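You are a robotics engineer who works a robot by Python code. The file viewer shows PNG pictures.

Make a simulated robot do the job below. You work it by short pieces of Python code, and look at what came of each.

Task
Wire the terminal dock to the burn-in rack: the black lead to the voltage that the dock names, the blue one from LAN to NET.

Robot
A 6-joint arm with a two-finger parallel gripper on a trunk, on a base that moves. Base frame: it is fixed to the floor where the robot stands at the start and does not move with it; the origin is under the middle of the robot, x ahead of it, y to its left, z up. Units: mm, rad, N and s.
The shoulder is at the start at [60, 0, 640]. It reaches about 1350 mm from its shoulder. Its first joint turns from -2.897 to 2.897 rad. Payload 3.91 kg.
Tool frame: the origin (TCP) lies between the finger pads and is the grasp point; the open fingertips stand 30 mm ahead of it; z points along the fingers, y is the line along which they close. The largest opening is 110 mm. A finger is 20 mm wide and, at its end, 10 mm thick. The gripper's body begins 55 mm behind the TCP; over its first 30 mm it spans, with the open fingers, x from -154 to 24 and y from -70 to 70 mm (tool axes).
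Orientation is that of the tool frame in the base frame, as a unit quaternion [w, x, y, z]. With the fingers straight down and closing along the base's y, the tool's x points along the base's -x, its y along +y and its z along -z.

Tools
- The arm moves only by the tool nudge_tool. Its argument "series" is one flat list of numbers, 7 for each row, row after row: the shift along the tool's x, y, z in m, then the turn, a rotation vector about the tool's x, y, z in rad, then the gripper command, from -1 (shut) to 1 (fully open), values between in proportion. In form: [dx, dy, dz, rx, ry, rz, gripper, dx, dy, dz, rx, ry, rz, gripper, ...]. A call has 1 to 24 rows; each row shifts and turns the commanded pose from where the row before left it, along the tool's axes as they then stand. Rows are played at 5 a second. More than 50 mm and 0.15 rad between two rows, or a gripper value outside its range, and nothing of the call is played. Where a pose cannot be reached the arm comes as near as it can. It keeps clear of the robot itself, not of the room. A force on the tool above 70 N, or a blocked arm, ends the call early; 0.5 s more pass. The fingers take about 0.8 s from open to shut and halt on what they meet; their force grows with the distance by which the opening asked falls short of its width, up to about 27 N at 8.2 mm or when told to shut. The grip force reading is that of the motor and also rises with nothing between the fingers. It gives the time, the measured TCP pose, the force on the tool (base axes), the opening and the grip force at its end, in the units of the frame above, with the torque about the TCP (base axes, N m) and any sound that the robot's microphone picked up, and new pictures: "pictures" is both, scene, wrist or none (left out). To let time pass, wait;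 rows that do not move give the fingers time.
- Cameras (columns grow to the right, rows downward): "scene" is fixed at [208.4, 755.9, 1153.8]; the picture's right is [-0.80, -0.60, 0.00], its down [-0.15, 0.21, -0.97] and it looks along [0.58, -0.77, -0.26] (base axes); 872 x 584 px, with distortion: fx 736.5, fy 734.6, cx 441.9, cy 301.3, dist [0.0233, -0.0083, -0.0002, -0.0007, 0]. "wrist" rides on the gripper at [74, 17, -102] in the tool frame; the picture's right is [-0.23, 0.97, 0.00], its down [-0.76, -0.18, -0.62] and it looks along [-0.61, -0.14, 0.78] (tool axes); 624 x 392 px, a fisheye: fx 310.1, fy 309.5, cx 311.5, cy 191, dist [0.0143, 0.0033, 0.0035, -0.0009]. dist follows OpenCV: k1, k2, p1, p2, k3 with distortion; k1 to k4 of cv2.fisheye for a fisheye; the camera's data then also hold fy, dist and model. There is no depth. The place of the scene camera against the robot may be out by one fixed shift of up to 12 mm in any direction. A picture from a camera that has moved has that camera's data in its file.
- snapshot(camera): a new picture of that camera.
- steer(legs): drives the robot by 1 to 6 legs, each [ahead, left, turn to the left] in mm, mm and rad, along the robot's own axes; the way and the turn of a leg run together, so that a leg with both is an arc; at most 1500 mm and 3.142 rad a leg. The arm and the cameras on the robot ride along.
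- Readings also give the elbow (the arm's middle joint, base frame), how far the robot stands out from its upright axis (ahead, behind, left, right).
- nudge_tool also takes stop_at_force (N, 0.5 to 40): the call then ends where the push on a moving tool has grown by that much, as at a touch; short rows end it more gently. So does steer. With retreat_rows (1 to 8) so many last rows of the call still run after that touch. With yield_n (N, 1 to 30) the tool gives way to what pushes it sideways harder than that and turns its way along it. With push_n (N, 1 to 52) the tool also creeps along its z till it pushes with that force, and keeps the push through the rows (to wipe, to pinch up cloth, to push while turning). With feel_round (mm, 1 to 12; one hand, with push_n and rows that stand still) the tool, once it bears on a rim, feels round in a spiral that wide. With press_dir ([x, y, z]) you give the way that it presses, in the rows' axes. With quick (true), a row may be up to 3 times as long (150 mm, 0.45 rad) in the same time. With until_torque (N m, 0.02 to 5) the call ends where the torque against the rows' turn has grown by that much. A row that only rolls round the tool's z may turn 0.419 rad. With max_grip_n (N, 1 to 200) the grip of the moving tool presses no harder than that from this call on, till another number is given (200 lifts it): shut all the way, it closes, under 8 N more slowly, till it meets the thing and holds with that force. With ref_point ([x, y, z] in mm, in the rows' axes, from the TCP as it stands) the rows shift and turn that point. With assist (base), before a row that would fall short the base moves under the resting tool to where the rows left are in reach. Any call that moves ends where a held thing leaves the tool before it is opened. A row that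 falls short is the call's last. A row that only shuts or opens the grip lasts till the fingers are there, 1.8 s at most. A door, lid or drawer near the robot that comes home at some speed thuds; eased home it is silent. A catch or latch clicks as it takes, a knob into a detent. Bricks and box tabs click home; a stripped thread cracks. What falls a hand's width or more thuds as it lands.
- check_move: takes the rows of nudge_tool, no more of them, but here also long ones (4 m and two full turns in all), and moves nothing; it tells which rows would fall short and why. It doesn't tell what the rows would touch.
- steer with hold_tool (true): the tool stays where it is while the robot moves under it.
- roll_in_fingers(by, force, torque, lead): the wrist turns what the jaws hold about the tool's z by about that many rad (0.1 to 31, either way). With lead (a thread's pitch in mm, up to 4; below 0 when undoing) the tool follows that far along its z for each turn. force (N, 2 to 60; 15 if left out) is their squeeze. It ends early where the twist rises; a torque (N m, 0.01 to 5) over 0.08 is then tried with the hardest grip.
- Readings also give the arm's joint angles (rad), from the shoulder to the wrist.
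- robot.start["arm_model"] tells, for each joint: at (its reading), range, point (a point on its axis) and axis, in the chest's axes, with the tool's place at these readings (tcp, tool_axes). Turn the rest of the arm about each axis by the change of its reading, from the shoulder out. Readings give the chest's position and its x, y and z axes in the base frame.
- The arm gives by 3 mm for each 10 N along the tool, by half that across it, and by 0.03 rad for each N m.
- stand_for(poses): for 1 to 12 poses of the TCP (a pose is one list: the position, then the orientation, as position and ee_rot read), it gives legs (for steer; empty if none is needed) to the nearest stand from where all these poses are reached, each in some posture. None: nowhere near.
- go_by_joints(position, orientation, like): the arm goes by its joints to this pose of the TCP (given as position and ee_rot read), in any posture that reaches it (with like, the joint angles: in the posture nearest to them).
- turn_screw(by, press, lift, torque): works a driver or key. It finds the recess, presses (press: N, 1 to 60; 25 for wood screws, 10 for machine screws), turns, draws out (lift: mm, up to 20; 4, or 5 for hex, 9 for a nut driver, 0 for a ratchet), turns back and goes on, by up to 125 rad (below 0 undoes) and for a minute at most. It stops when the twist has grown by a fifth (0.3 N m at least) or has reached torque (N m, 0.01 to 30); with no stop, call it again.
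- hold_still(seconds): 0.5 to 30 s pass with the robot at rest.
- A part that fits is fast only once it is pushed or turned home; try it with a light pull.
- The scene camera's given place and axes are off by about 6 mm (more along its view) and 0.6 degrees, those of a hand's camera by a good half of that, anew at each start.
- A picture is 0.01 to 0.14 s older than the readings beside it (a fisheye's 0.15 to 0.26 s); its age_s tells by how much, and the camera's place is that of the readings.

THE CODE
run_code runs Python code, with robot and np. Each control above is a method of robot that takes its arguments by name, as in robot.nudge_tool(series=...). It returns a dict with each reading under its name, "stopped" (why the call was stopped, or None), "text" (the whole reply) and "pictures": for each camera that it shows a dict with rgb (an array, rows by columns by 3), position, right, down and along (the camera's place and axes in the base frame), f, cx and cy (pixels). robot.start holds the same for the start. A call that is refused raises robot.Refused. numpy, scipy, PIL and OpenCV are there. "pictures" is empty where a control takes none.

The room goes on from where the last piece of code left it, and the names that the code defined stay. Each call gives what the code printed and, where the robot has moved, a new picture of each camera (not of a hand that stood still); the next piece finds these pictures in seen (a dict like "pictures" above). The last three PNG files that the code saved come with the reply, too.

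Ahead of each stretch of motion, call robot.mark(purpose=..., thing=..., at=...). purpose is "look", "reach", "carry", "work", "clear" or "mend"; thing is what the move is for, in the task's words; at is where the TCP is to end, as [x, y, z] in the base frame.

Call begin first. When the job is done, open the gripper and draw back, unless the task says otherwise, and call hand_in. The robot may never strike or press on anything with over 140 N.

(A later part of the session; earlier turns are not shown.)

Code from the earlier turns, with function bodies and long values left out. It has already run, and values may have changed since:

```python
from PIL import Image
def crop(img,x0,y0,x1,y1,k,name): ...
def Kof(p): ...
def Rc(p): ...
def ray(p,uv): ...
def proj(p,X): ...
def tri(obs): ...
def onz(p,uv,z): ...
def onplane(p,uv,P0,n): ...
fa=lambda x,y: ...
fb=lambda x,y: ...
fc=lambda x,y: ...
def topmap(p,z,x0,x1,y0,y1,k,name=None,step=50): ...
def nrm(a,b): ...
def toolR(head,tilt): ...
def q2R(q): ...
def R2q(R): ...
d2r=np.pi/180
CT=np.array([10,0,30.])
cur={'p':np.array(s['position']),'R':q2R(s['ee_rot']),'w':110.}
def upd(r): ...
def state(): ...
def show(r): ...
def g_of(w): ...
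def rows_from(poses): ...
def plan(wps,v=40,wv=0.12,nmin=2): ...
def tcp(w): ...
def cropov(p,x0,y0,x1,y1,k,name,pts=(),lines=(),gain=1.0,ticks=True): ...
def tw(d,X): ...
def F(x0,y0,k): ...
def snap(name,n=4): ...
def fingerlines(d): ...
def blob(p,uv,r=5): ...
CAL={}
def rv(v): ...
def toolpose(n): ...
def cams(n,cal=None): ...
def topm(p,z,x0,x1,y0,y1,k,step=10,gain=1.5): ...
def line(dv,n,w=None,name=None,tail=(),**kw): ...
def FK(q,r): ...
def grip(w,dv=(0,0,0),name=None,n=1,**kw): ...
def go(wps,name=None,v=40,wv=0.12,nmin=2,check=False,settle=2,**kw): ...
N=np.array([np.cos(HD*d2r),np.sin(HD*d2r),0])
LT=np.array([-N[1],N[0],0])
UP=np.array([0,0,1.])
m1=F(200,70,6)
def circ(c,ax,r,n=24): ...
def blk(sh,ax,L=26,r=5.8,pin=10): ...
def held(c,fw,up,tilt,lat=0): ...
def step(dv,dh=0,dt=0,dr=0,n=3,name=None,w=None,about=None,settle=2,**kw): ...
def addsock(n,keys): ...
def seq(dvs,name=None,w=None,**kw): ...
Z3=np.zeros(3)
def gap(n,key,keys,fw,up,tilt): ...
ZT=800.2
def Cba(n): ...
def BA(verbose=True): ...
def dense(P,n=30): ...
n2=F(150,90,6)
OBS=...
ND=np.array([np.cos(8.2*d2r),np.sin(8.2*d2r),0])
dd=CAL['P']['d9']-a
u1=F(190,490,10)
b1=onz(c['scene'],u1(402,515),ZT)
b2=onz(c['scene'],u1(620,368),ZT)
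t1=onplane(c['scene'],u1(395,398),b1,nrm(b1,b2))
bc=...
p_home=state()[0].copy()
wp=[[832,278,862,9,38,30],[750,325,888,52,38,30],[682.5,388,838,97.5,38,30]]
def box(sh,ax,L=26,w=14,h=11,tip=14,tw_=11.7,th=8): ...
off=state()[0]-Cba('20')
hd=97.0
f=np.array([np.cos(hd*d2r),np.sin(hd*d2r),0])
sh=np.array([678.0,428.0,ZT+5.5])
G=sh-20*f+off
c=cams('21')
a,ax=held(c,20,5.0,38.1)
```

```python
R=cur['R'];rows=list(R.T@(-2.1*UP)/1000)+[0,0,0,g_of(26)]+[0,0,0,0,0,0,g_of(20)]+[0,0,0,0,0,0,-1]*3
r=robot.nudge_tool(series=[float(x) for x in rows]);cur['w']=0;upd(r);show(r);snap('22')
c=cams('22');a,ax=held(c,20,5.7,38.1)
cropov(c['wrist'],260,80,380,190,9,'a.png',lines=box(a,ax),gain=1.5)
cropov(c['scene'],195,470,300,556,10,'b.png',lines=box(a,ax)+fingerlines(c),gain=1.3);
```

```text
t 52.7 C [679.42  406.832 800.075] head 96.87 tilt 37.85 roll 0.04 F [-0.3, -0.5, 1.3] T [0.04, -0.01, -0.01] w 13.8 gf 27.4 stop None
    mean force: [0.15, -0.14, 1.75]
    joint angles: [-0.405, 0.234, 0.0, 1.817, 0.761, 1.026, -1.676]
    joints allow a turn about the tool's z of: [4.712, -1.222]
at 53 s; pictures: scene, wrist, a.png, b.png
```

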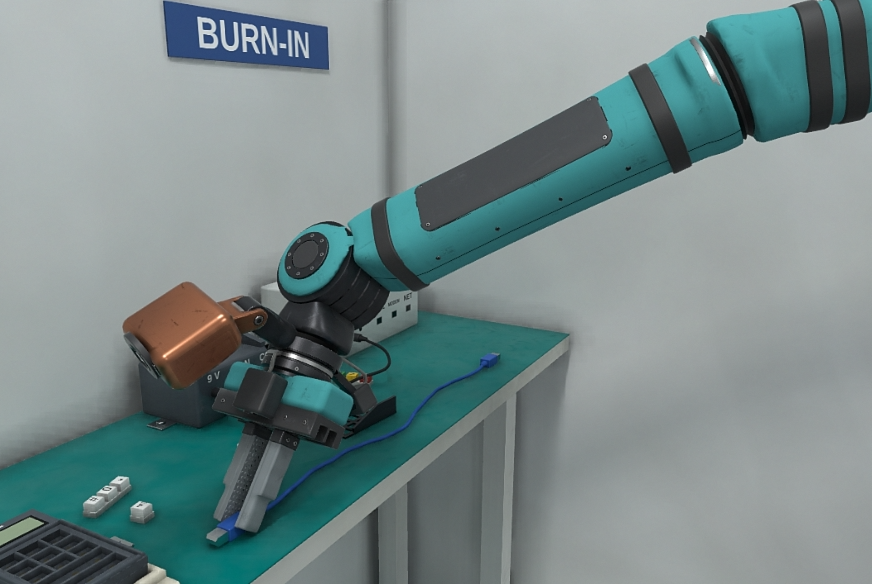

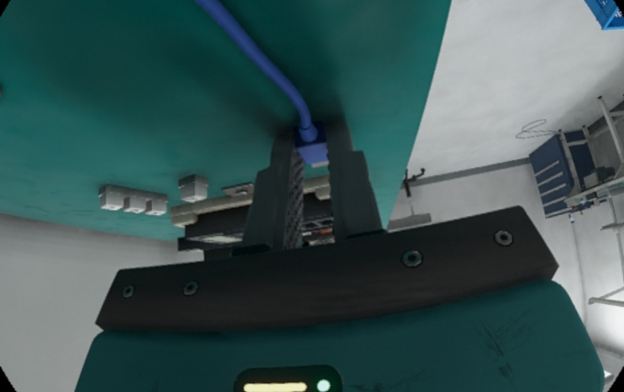

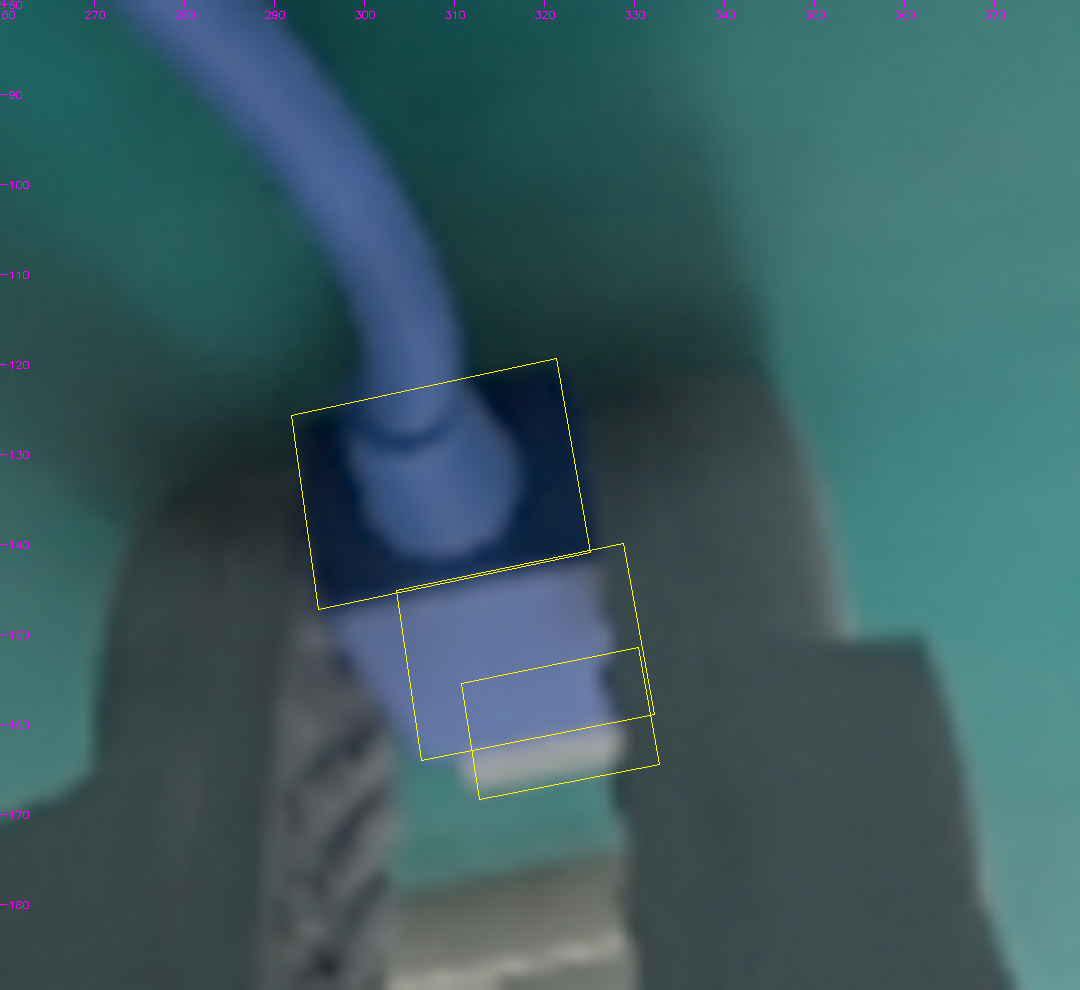

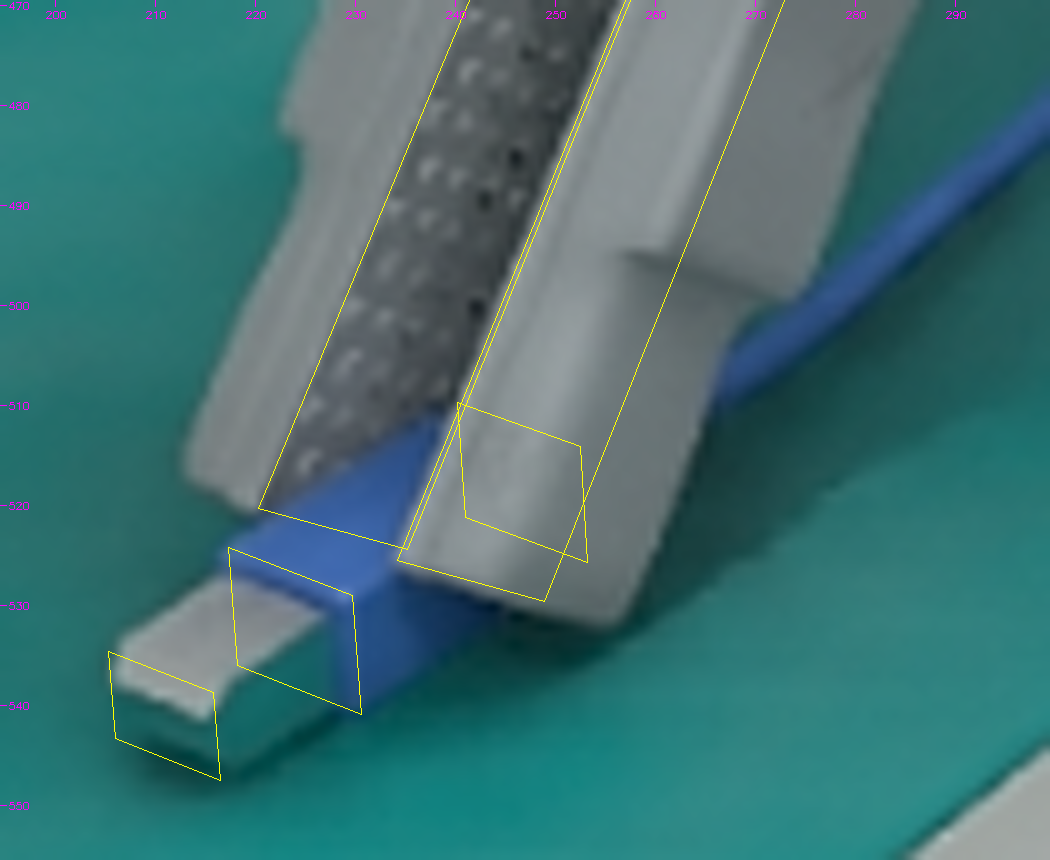

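```python
PL=CAL['P']['LAN'];pre=PL-52*ND+[0,0,0]
wp=[[686,396,848,92,38,0],[722,335,892,62,38,0],[782,255,885,20,38,0],list(pre)+[8.2,38,0]]
go(wp,v=22,check=True)
robot.mark(purpose='carry',thing='blue lead, plug for the dock LAN socket',at=tcp(list(PL-21*ND-5.6*UP)+[8.2,38]))
r=go(wp,'23',v=22)
c=cams('23');a,ax=held(c,21.3,5.6,38.0);socks=[CAL['P'][k] for k in('r5','r9','r12','ser','mod','NET','d9','LAN','COM')]
cropov(c['wrist'],200,70,440,230,6,'a.png',lines=box(a,ax),gain=1.9,pts=socks)
cropov(c['scene'],200,340,410,450,6,'b.png',lines=box(a,ax),gain=1.6,pts=socks);
```

```text
21 every row is in reach
t 57.3 C [832.047 234.536 833.568] head 8.38 tilt 37.81 roll 0.40 F [-0.5, -0.4, 0.2] T [0.02, 0.0, -0.06] w 13.8 gf 27.4 stop None
    mean force: [0.08, -0.26, 0.11]
    joint angles: [-0.325, 0.18, 0.0, 1.82, -0.223, 0.494, 0.344]
    joints allow a turn about the tool's z of: [2.618, -3.316]
at 57 s; pictures: scene, wrist, a.png, b.png
```

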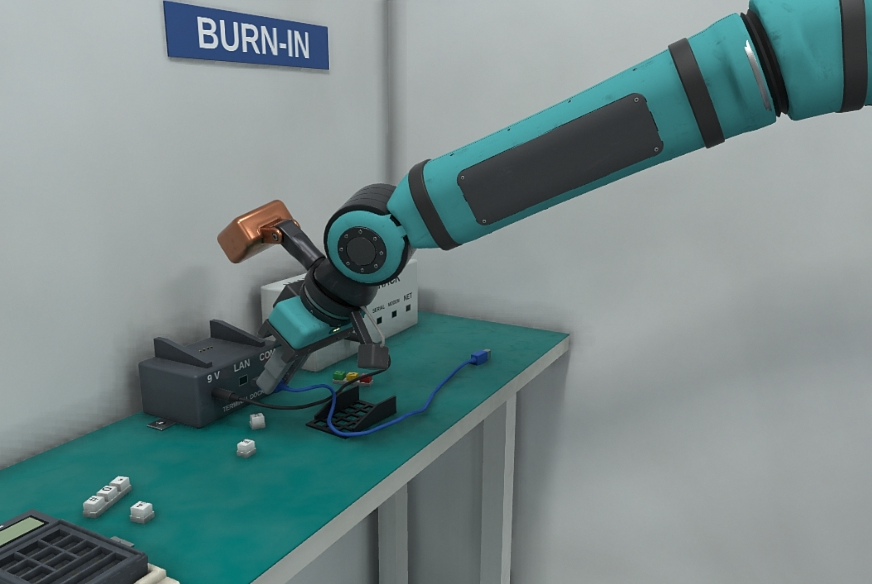

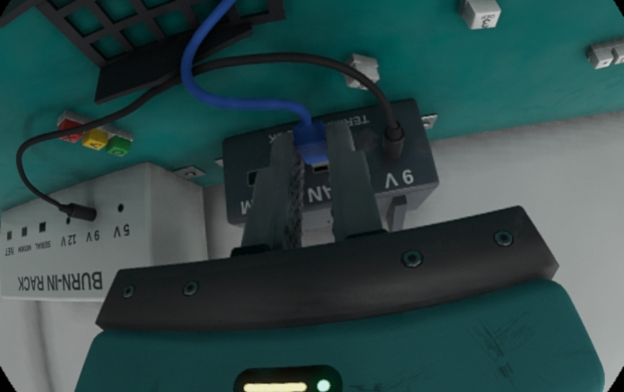

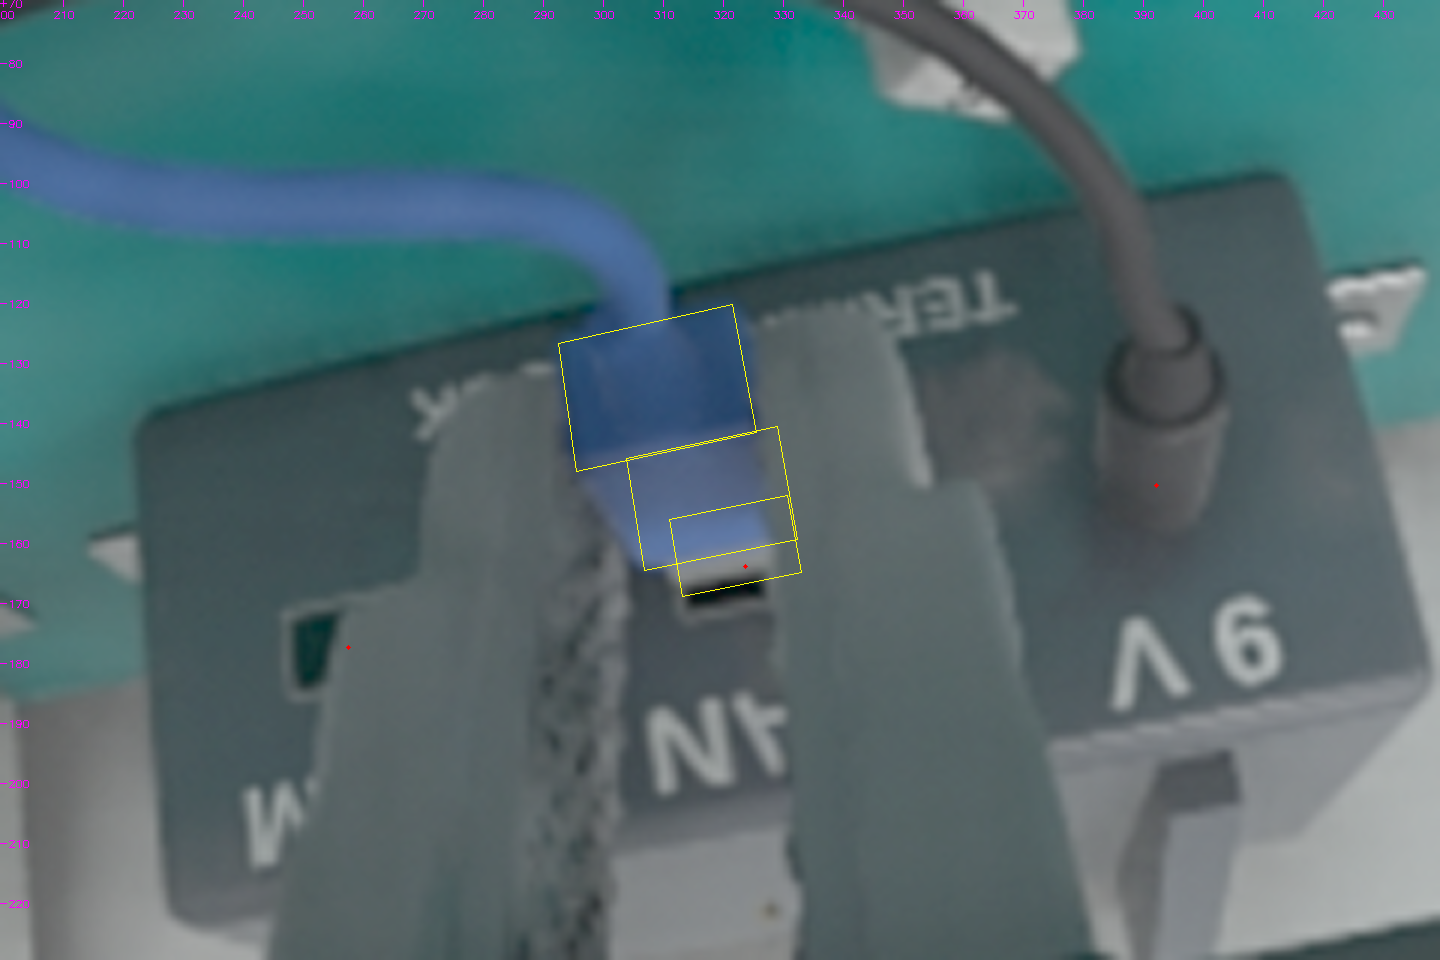

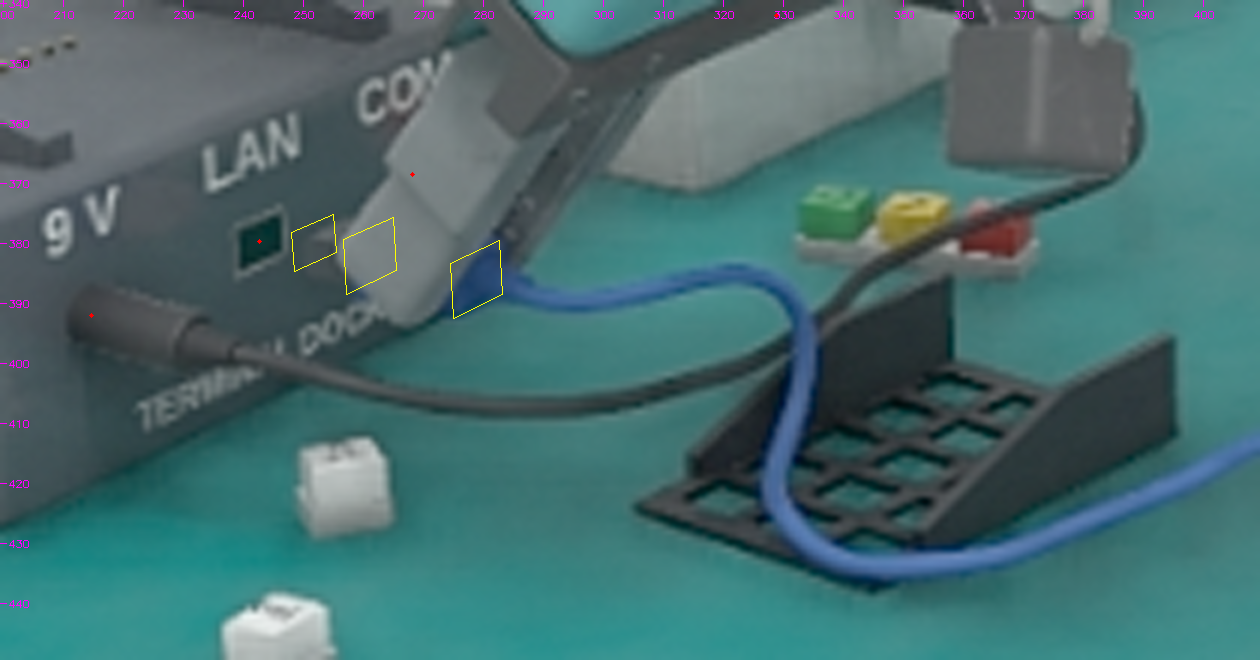

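```python
c18=cams('18')
e=[onplane(c18['wrist'],n2(*uv),CAL['P']['COM'],ND) for uv in((104,535),(199,513),(203,595),(107,617))];wCOM=(np.linalg.norm(e[0]-e[1])+np.linalg.norm(e[3]-e[2]))/2;print(wCOM)
LD=np.cross(UP,ND)
def addoff(n,k,uv,off,sg=.5):
    w=cams(n)['wrist'];X=CAL['P'][k];OBS.append((n,'wrist',k,tuple(np.array(uv)+proj(w,X)-proj(w,X+off)),sg));print(k,np.array(uv)-proj(w,X+off))
addoff('23','COM',m1(291,655),-wCOM/2*LD);addoff('23','LAN',m1(685,610),-6.2*LD+4.35*UP);addsock('23',['r5','ser','mod']);BA(False)
c=cams('23');a,ax=held(c,21.3,5.6,38.0);dd=CAL['P']['LAN']-a;print(dd@ND,dd@LD,dd[2],ax,'roll',np.arcsin(c['R'][2,1])/d2r,'head',np.arctan2(ax[1],ax[0])/d2r)
def shoulder_tool(fw,up,tilt):
    a=tilt*d2r;return CT+fw*np.array([-np.cos(a),0,np.sin(a)])+up*np.array([-np.sin(a),0,-np.cos(a)])
r=step(dd-16*ND,dh=8.25-np.arctan2(ax[1],ax[0])/d2r,dt=-ax[2]/d2r+0.15,dr=-np.arcsin(c['R'][2,1])/d2r,about=shoulder_tool(21.3,5.6,38),n=4,name='24')
c=cams('24');a,ax=held(c,21.3,5.6,38.0)
cropov(c['wrist'],200,70,440,230,6,'a.png',gain=1.9,pts=socks)
cropov(c['scene'],220,355,300,405,15,'b.png',lines=box(a,ax),gain=1.6,pts=socks);
```

```text
11.97610579650075
COM [-1.14  -0.413]
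LAN [-1.426 -1.001]
r5 [ 0.036 -0.58 ]; ser [ 0.145 -0.582]; mod [ 0.168 -0.508]; 
cost 24.8 scene [ 6.246 -0.7   -6.899 -0.007  0.006 -0.005] wrist [ 2.138 -0.108 -1.845  0.002 -0.003  0.005] f [ 0.926 -0.435]
29.1474255948397 -1.3660993031222597 -3.5372309149755665 [ 0.989  0.145 -0.003] roll 0.3654778814297326 head 8.346418445423428
t 58.5 C [844.975 235.234 830.178] head 8.42 tilt 38.40 roll 0.11 F [0.7, -0.2, 0.4] T [0.0, 0.02, 0.0] w 13.8 gf 27.0 stop None
    mean force: [0.31, -0.03, 0.11]
    joint angles: [-0.321, 0.199, 0.0, 1.805, -0.234, 0.482, 0.347]
    joints allow a turn about the tool's z of: [2.618, -3.316]
at 59 s; pictures: scene, wrist, a.png, b.png
```

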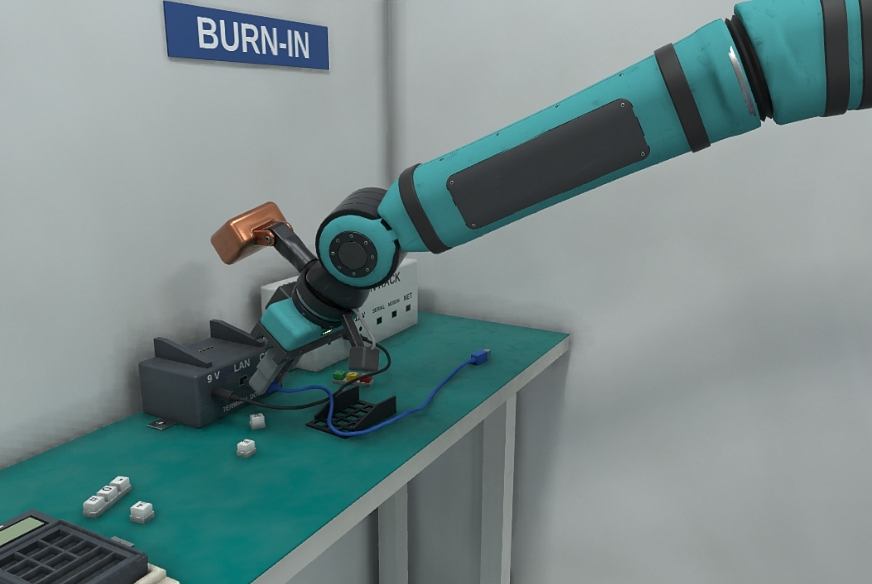

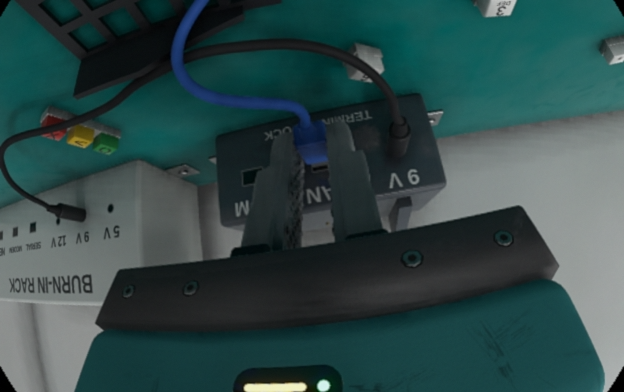

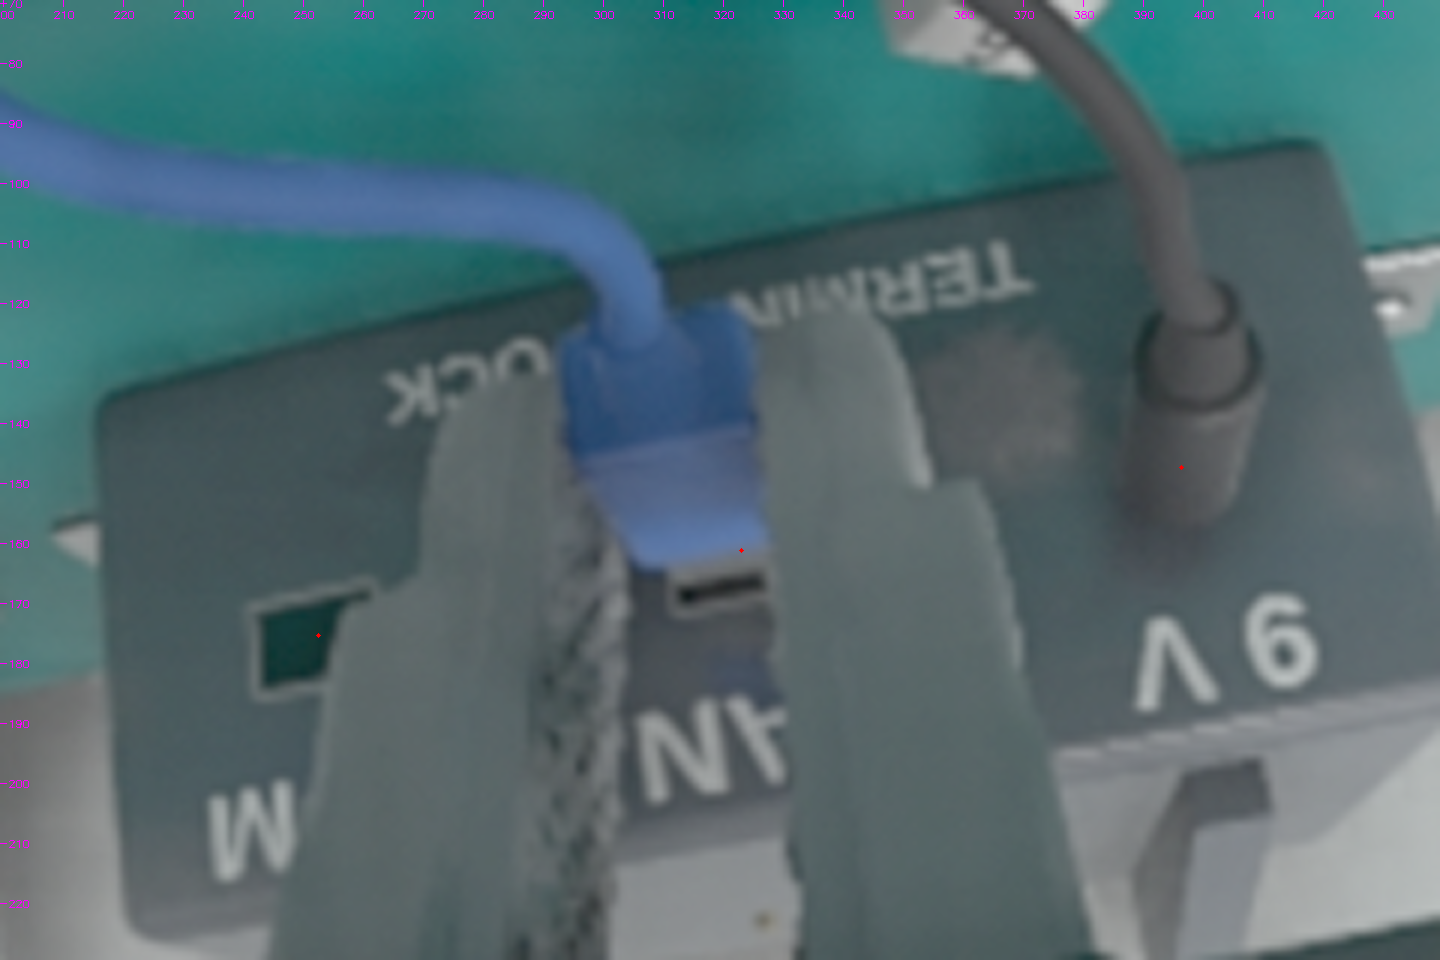

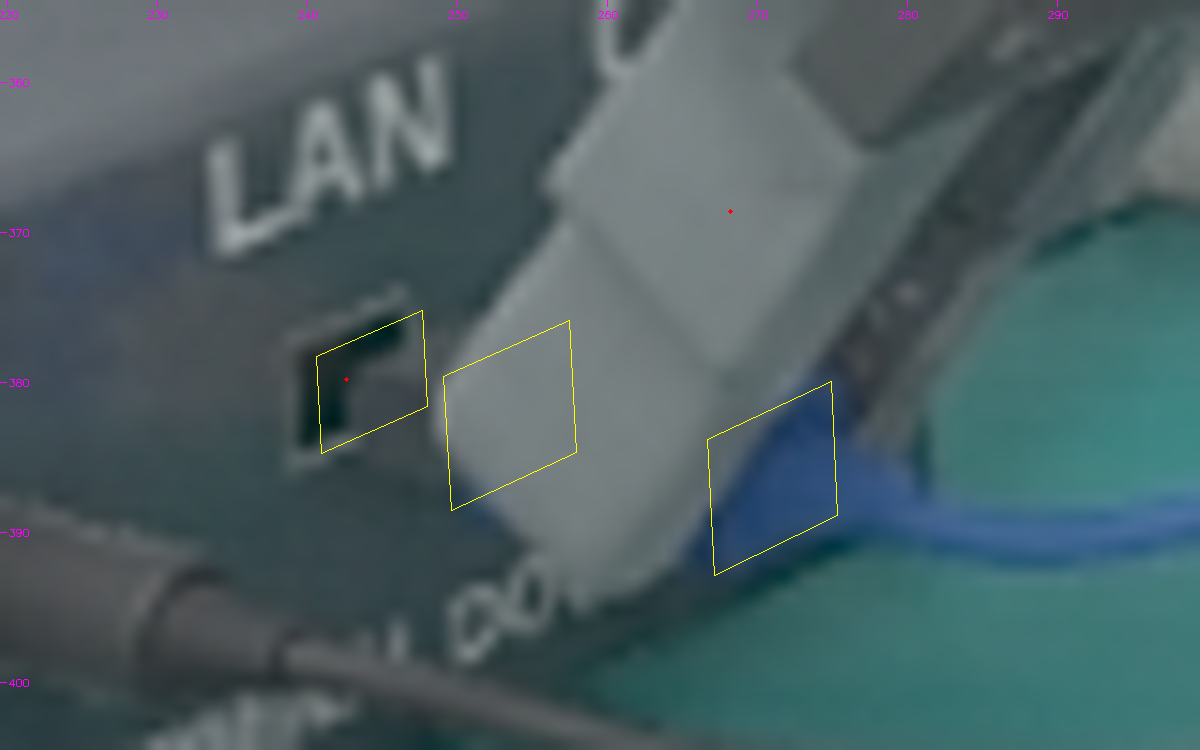

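```python
addoff('24','COM',m1(258,652),-wCOM/2*LD,.4);addoff('24','LAN',m1(678,607),-6.2*LD+4.35*UP,.4);addsock('24',['r5','ser']);BA(False)
c=cams('24');a,ax=held(c,21.3,5.5,38.0);dd=CAL['P']['LAN']-a;print(dd@ND,dd@LD,dd[2],ax,'roll',np.arcsin(c['R'][2,1])/d2r,'head',np.arctan2(ax[1],ax[0])/d2r)
assert abs(dd@LD)<1.5 and abs(dd[2])<1.5
robot.mark(purpose='work',thing='blue lead into the dock LAN socket',at=tcp(list(PL-21*ND-5.6*UP)+[8.2,38]))
r=seq([1.5*ND+(dd@LD)*LD+dd[2]*UP]+[1.5*ND]*5,stop_at_force=8)
if not r['stopped']:
    r=seq([(dd@ND+4.2-9)/7*ND]*7+[Z3]*3,stop_at_force=20)
snap('25');c=cams('25');a,ax=held(c,21.3,5.5,38);dd=CAL['P']['LAN']-a;print(dd@ND,dd@LD,dd[2])
cropov(c['wrist'],200,70,440,230,6,'a.png',lines=box(a,ax),gain=1.9,pts=socks)
cropov(c['scene'],220,355,300,405,15,'b.png',gain=1.6);
```

```text
COM [-0.882  0.902]
LAN [-1.031  0.55 ]
r5 [0.029 0.694]; ser [0.163 0.566]; 
cost 25.8 scene [ 6.426 -0.805 -6.904 -0.007  0.006 -0.005] wrist [ 2.137 -0.068 -1.848  0.002 -0.003  0.006] f [ 0.926 -0.448]
16.665810956133726 -0.4446758643251159 0.19609871071918406 [0.989 0.146 0.008] roll 0.10789943727790892 head 8.392689732636512
t 60.2 C [853.945 235.724 830.032] head 8.30 tilt 38.15 roll 0.16 F [-1.9, -0.1, -1.7] T [-0.08, 0.11, -0.02] w 13.8 gf 26.7 stop None
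    joint angles: [-0.318, 0.215, 0.0, 1.785, -0.227, 0.49, 0.337]
    joints allow a turn about the tool's z of: [2.618, -3.316]
t 62.3 C [864.181 238.65  829.47 ] head 8.28 tilt 37.82 roll 0.08 F [-10.1, -2.6, -3.2] T [-0.09, 0.31, -0.07] w 13.8 gf 27.5 stop None
    mean force: [-9.44, -2.83, -3.4]
    joint angles: [-0.316, 0.23, 0.0, 1.759, -0.22, 0.504, 0.33]
    joints allow a turn about the tool's z of: [2.618, -3.316]
    heard: snap
-2.546492918183361 0.2884450858138759 0.44289756015052717
at 62 s; pictures: scene, wrist, a.png, b.png
```

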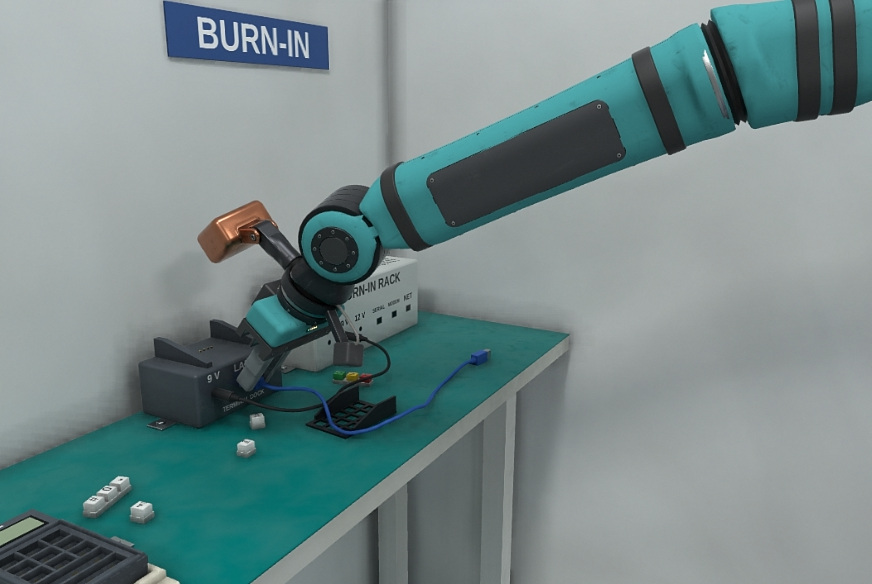

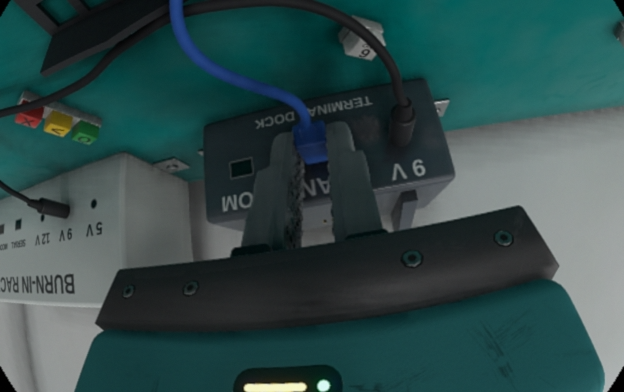

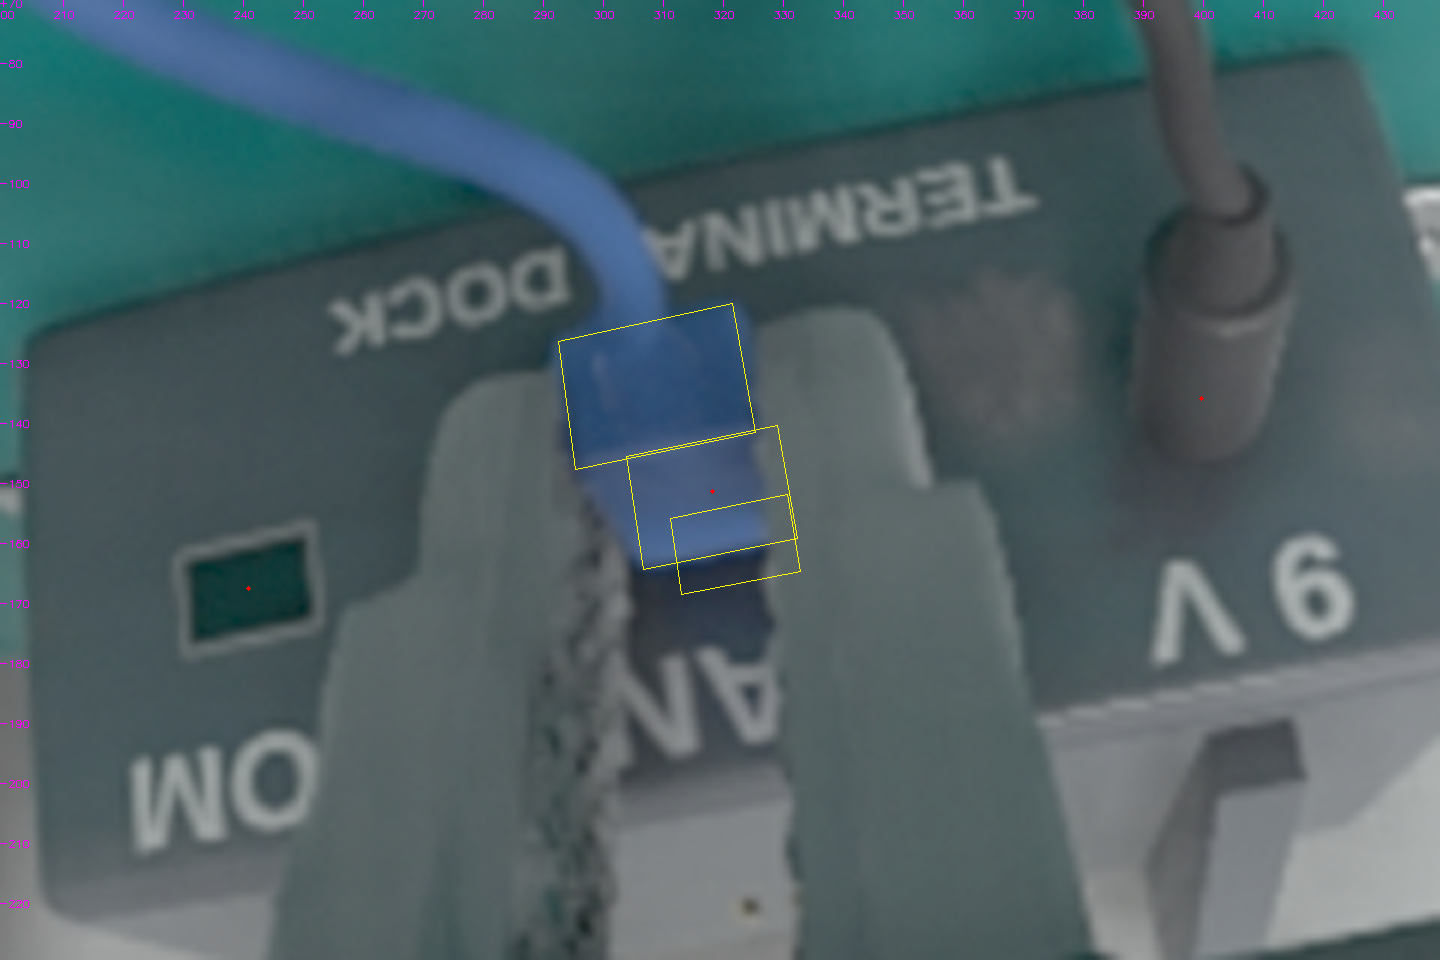

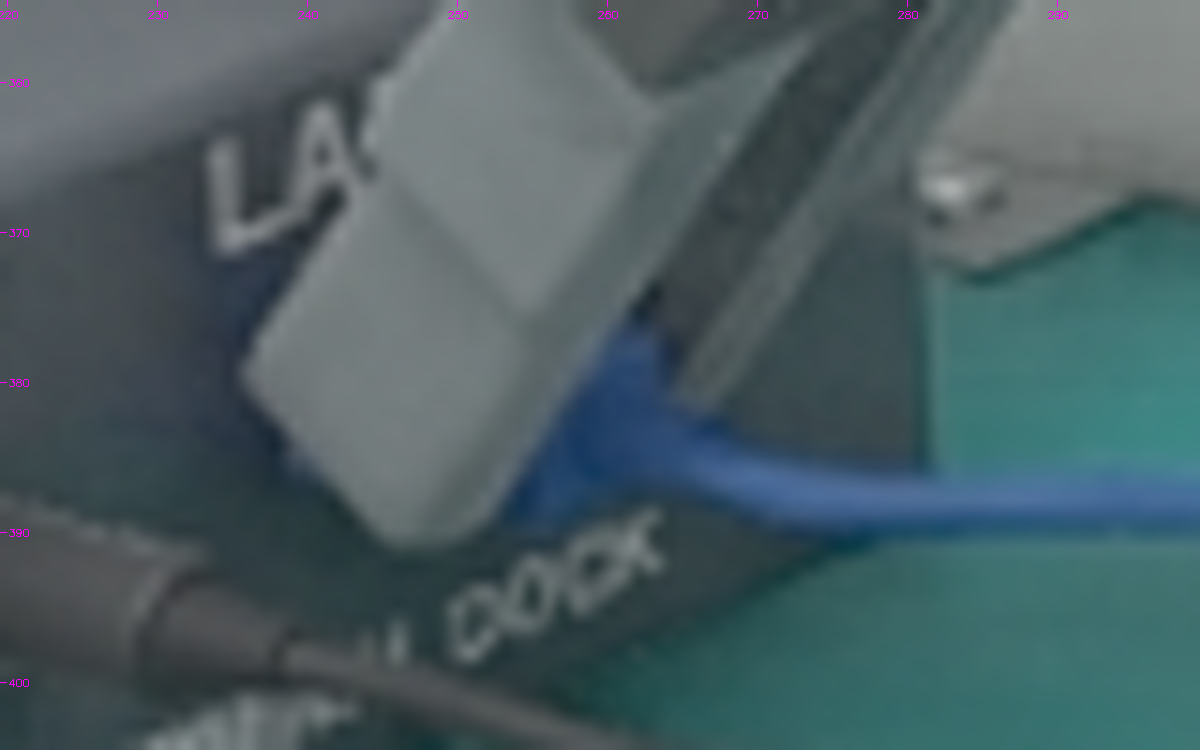

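```python
r=seq([-1.6*ND]*3+[Z3]*4,name='26')
addsock('26',['COM','r5']);BA(False)
c=cams('26');a,ax=held(c,21.3,5.5,38);dd=CAL['P']['LAN']-a;print(dd@ND,dd@LD,dd[2])
cropov(c['scene'],455,340,505,378,24,'a.png',gain=1.3)
Image.fromarray(topm(c['scene'],ZT+3,640,940,-160,300,3,50,1.3)).save('b.png')
cropov(c['scene'],260,330,510,450,5,'c.png',gain=1.4);
```

```text
t 63.8 C [864.232 238.604 829.056] head 8.13 tilt 38.29 roll -0.03 F [3.5, -1.6, -1.6] T [-0.09, 0.0, -0.06] w 13.8 gf 27.3 stop None
    mean force: [2.93, -1.27, -1.91]
    joint angles: [-0.318, 0.227, 0.0, 1.768, -0.23, 0.49, 0.34]
    joints allow a turn about the tool's z of: [2.618, -3.316]
COM [ 0.048 -0.906]; r5 [-0.124 -0.778]; 
cost 26.0 scene [ 6.356 -0.813 -6.892 -0.007  0.006 -0.005] wrist [ 2.123 -0.081 -1.844  0.002 -0.003  0.006] f [ 0.924 -0.444]
-2.3176994354349993 0.3521491170323616 0.5042459189202191
at 64 s; pictures: scene, wrist, a.png, b.png, c.png
```

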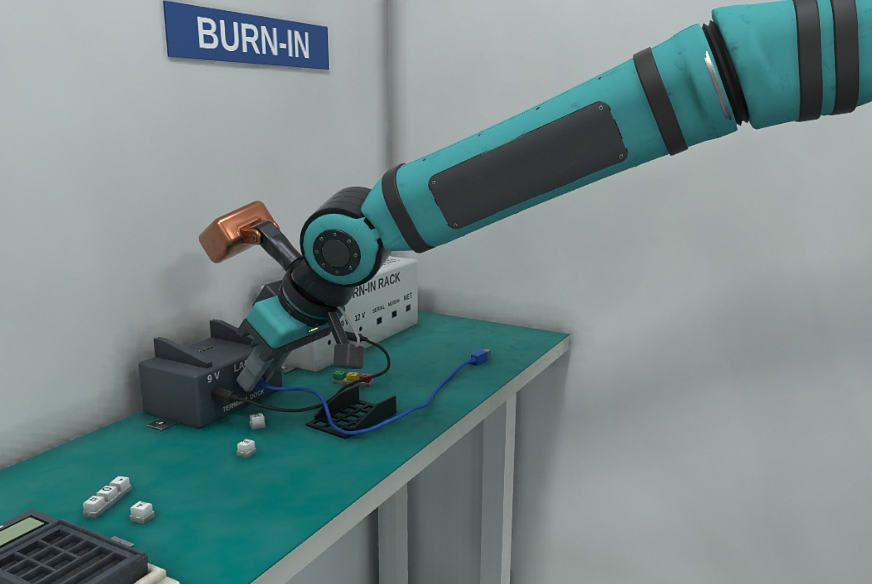

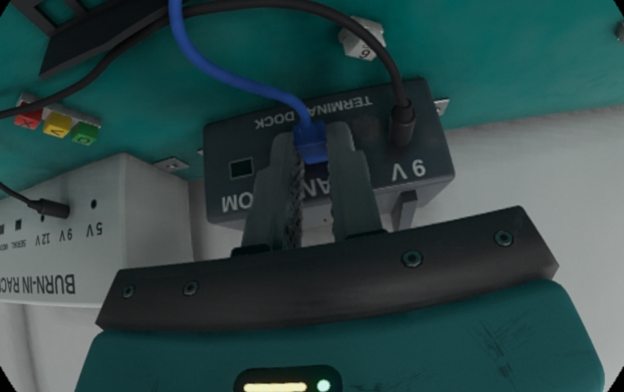

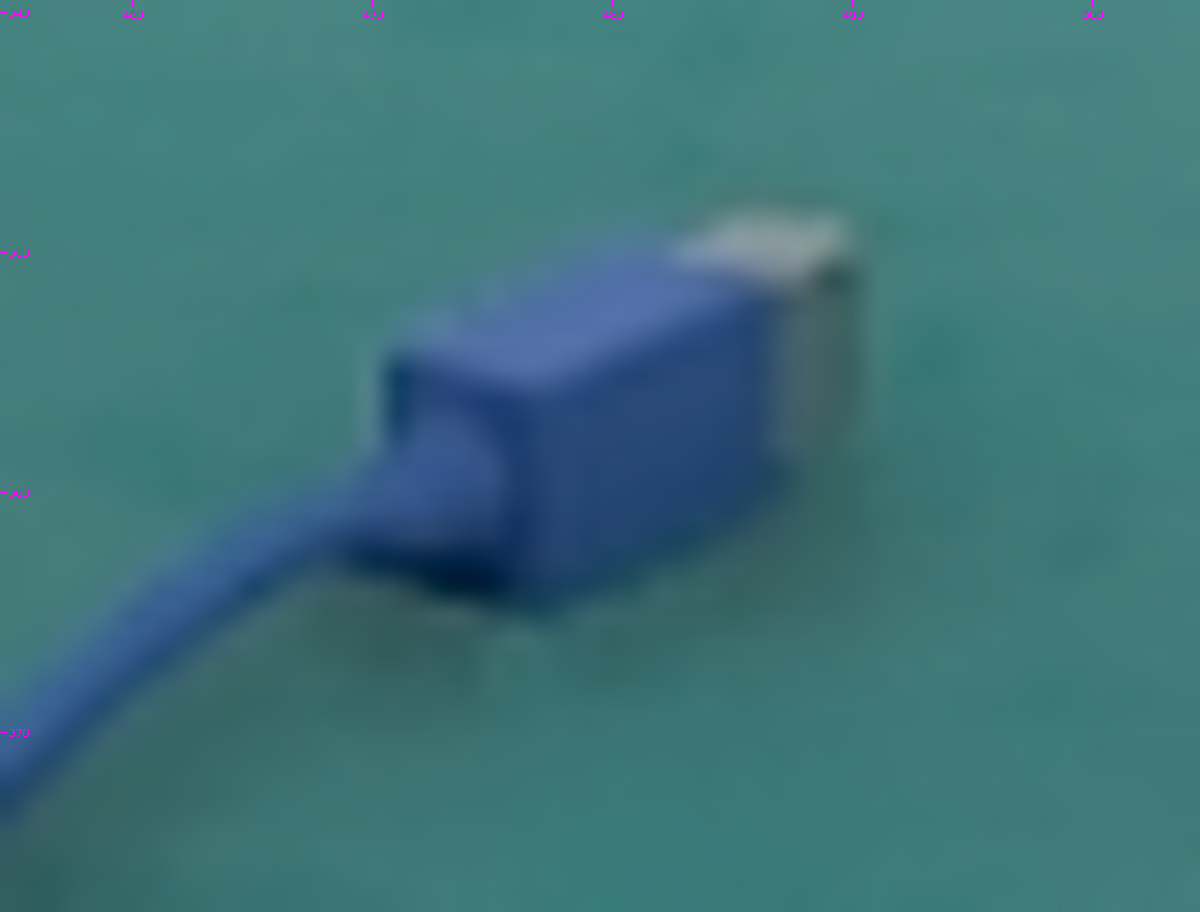

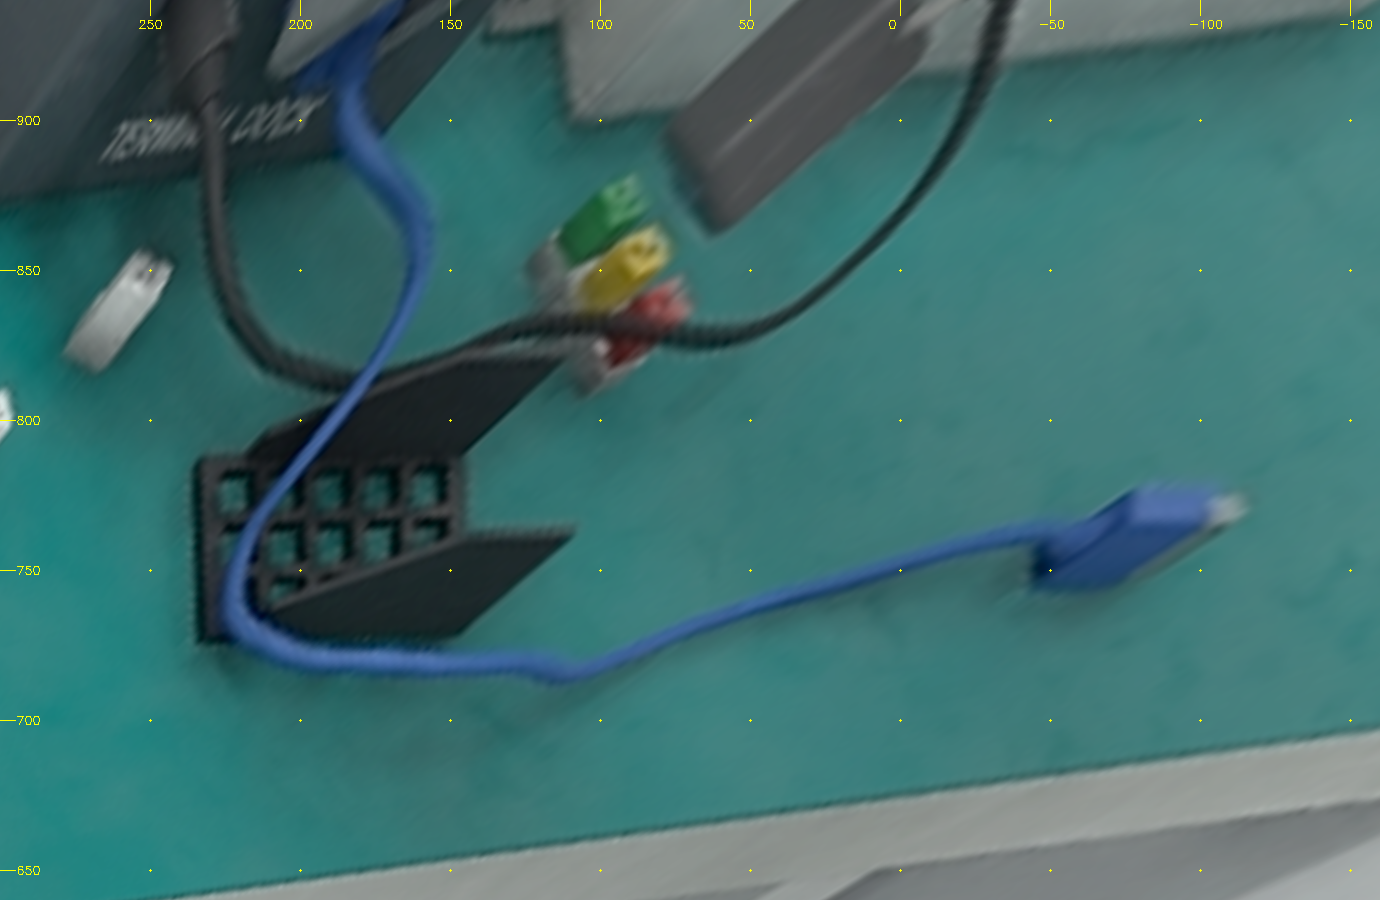

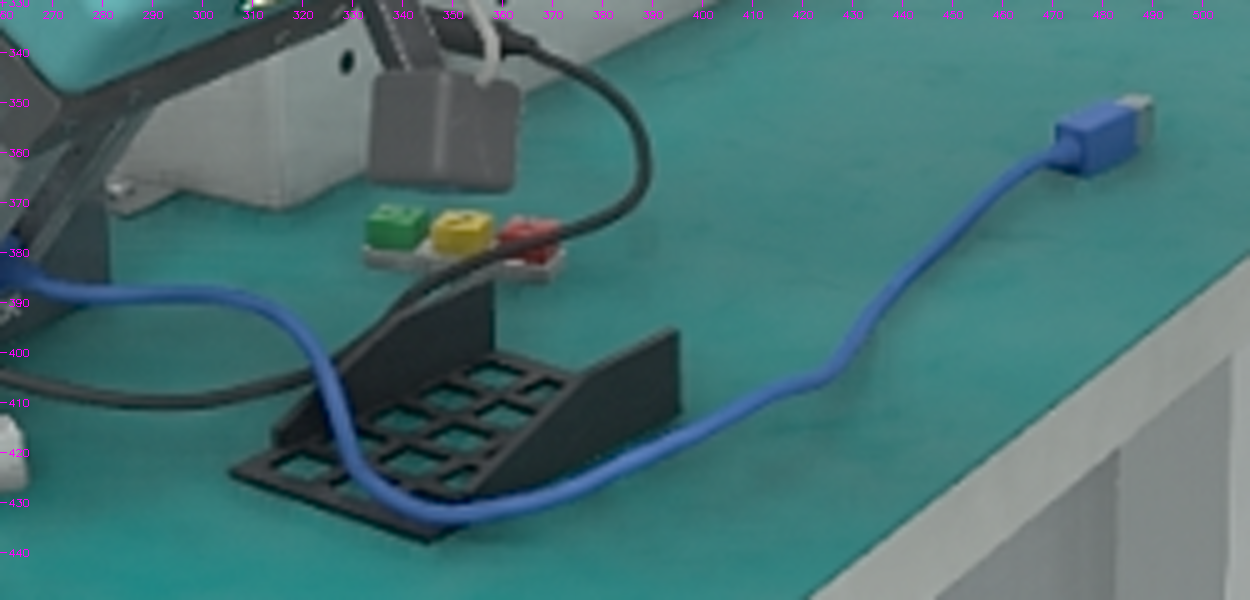

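```python
v1=F(455,340,24)
b1=onz(c['scene'],v1(535,600),ZT);b2=onz(c['scene'],v1(778,490),ZT);print(b1,b2,np.linalg.norm(b1-b2),np.arctan2(*(b2-b1)[[1,0]])/d2r)
t1=onplane(c['scene'],v1(535,392),b1,nrm(b1,b2));print('top',t1)
for uv in((395,350),(535,392),(778,296),(640,245)):print(onz(c['scene'],v1(*uv),ZT+14))
A=F(260,330,5)
wc=dense([(306,118),(298,103),(282,93),(260,86),(235,78),(210,66),(192,52),(181,33),(176,12),(176,0)])
for u in[(60,290),(120,295),(190,295),(250,302),(295,330),(322,370),(340,420),(360,470),(395,500),(440,514)]:
    res=[tri([(c['scene'],A(*u)),(c['wrist'],w)]) for w in wc];i=np.argmin([x[1][0] for x in res]);print(u,res[i],wc[i])
c23=cams('23');A=F(200,340,6)
wc=dense([(306,118),(298,107),(282,104),(260,103),(235,104),(210,99),(193,88),(186,70),(190,50),(205,28),(228,2)])
for u in[(560,301),(640,293),(730,274),(780,287),(805,335),(795,400),(775,470),(790,525),(840,560),(900,567)]:
    res=[tri([(c23['scene'],A(*u)),(c23['wrist'],w)]) for w in wc];i=np.argmin([x[1][0] for x in res]);print(u,res[i],wc[i])
hd=-90;f=np.array([np.cos(hd*d2r),np.sin(hd*d2r),0]);sh=np.array([752.5,-81,ZT+7])
cropov(c['scene'],455,340,505,378,24,'a.png',gain=1.3,lines=box(sh,f,w=11,h=14,tip=13,tw_=8,th=11.7));
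```

```text
[750.177 -53.445 800.2  ] [749.61  -78.278 800.2  ] 24.83954780881226 -91.30877190352096
top [750.188 -52.976 813.079]
[758.964 -51.45  814.2  ]
[748.39  -50.262 814.2  ]
[746.803 -73.359 814.2  ]
[758.376 -76.192 814.2  ]
(60, 290) (array([836.731, 237.145, 835.419]), [0.0, 0.0]) [304.546 112.759]
(120, 295) (array([821.164, 233.112, 836.752]), [0.0, 0.0]) [290.718  97.394]
(190, 295) (array([810.126, 222.271, 836.052]), [0.0, 0.0]) [253.328  84.092]
(250, 302) (array([801.747, 211.931, 833.119]), [0.0, 0.0]) [214.216  68.402]
(295, 330) (array([795.156, 204.624, 825.567]), [0.0, 0.0]) [185.478  42.668]
(322, 370) (array([787.696, 203.722, 817.306]), [0.0, 0.0]) [175.795   8.967]
(340, 420) (array([792.306, 197.891, 802.695]), [2.9, 2.9]) [176.   0.]
(360, 470) (array([800.17 , 189.593, 786.499]), [7.0, 7.0]) [176.   0.]
(395, 500) (array([800.425, 184.663, 778.975]), [12.1, 12.1]) [176.   0.]
(440, 514) (array([794.493, 182.871, 778.846]), [17.7, 17.7]) [176.   0.]
(560, 301) (array([804.886, 233.841, 839.503]), [0.0, 0.0]) [303.377 111.587]
(640, 293) (array([792.407, 225.456, 841.535]), [0.0, 0.0]) [278.481 103.754]
(730, 274) (array([785.69 , 208.965, 841.82 ]), [0.0, 0.0]) [228.311 103.51 ]
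(780, 287) (array([782.653, 199.06 , 836.822]), [0.0, 0.0]) [198.162  92.791]
(805, 335) (array([780.699, 194.793, 826.188]), [0.0, 0.0]) [185.93   68.483]
(795, 400) (array([782.417, 196.321, 812.956]), [0.0, 0.0]) [193.177  43.824]
(775, 470) (array([771.784, 212.524, 807.016]), [0.0, 0.0]) [226.409   4.112]
(790, 525) (array([775.861, 209.503, 795.747]), [3.8, 3.8]) [227.609   2.531]
(840, 560) (array([771.937, 207.11 , 792.197]), [9.6, 9.6]) [227.609   2.531]
(900, 567) (array([762.259, 206.826, 796.601]), [14.7, 14.7]) [227.609   2.531]
at 64 s; pictures: a.png
```

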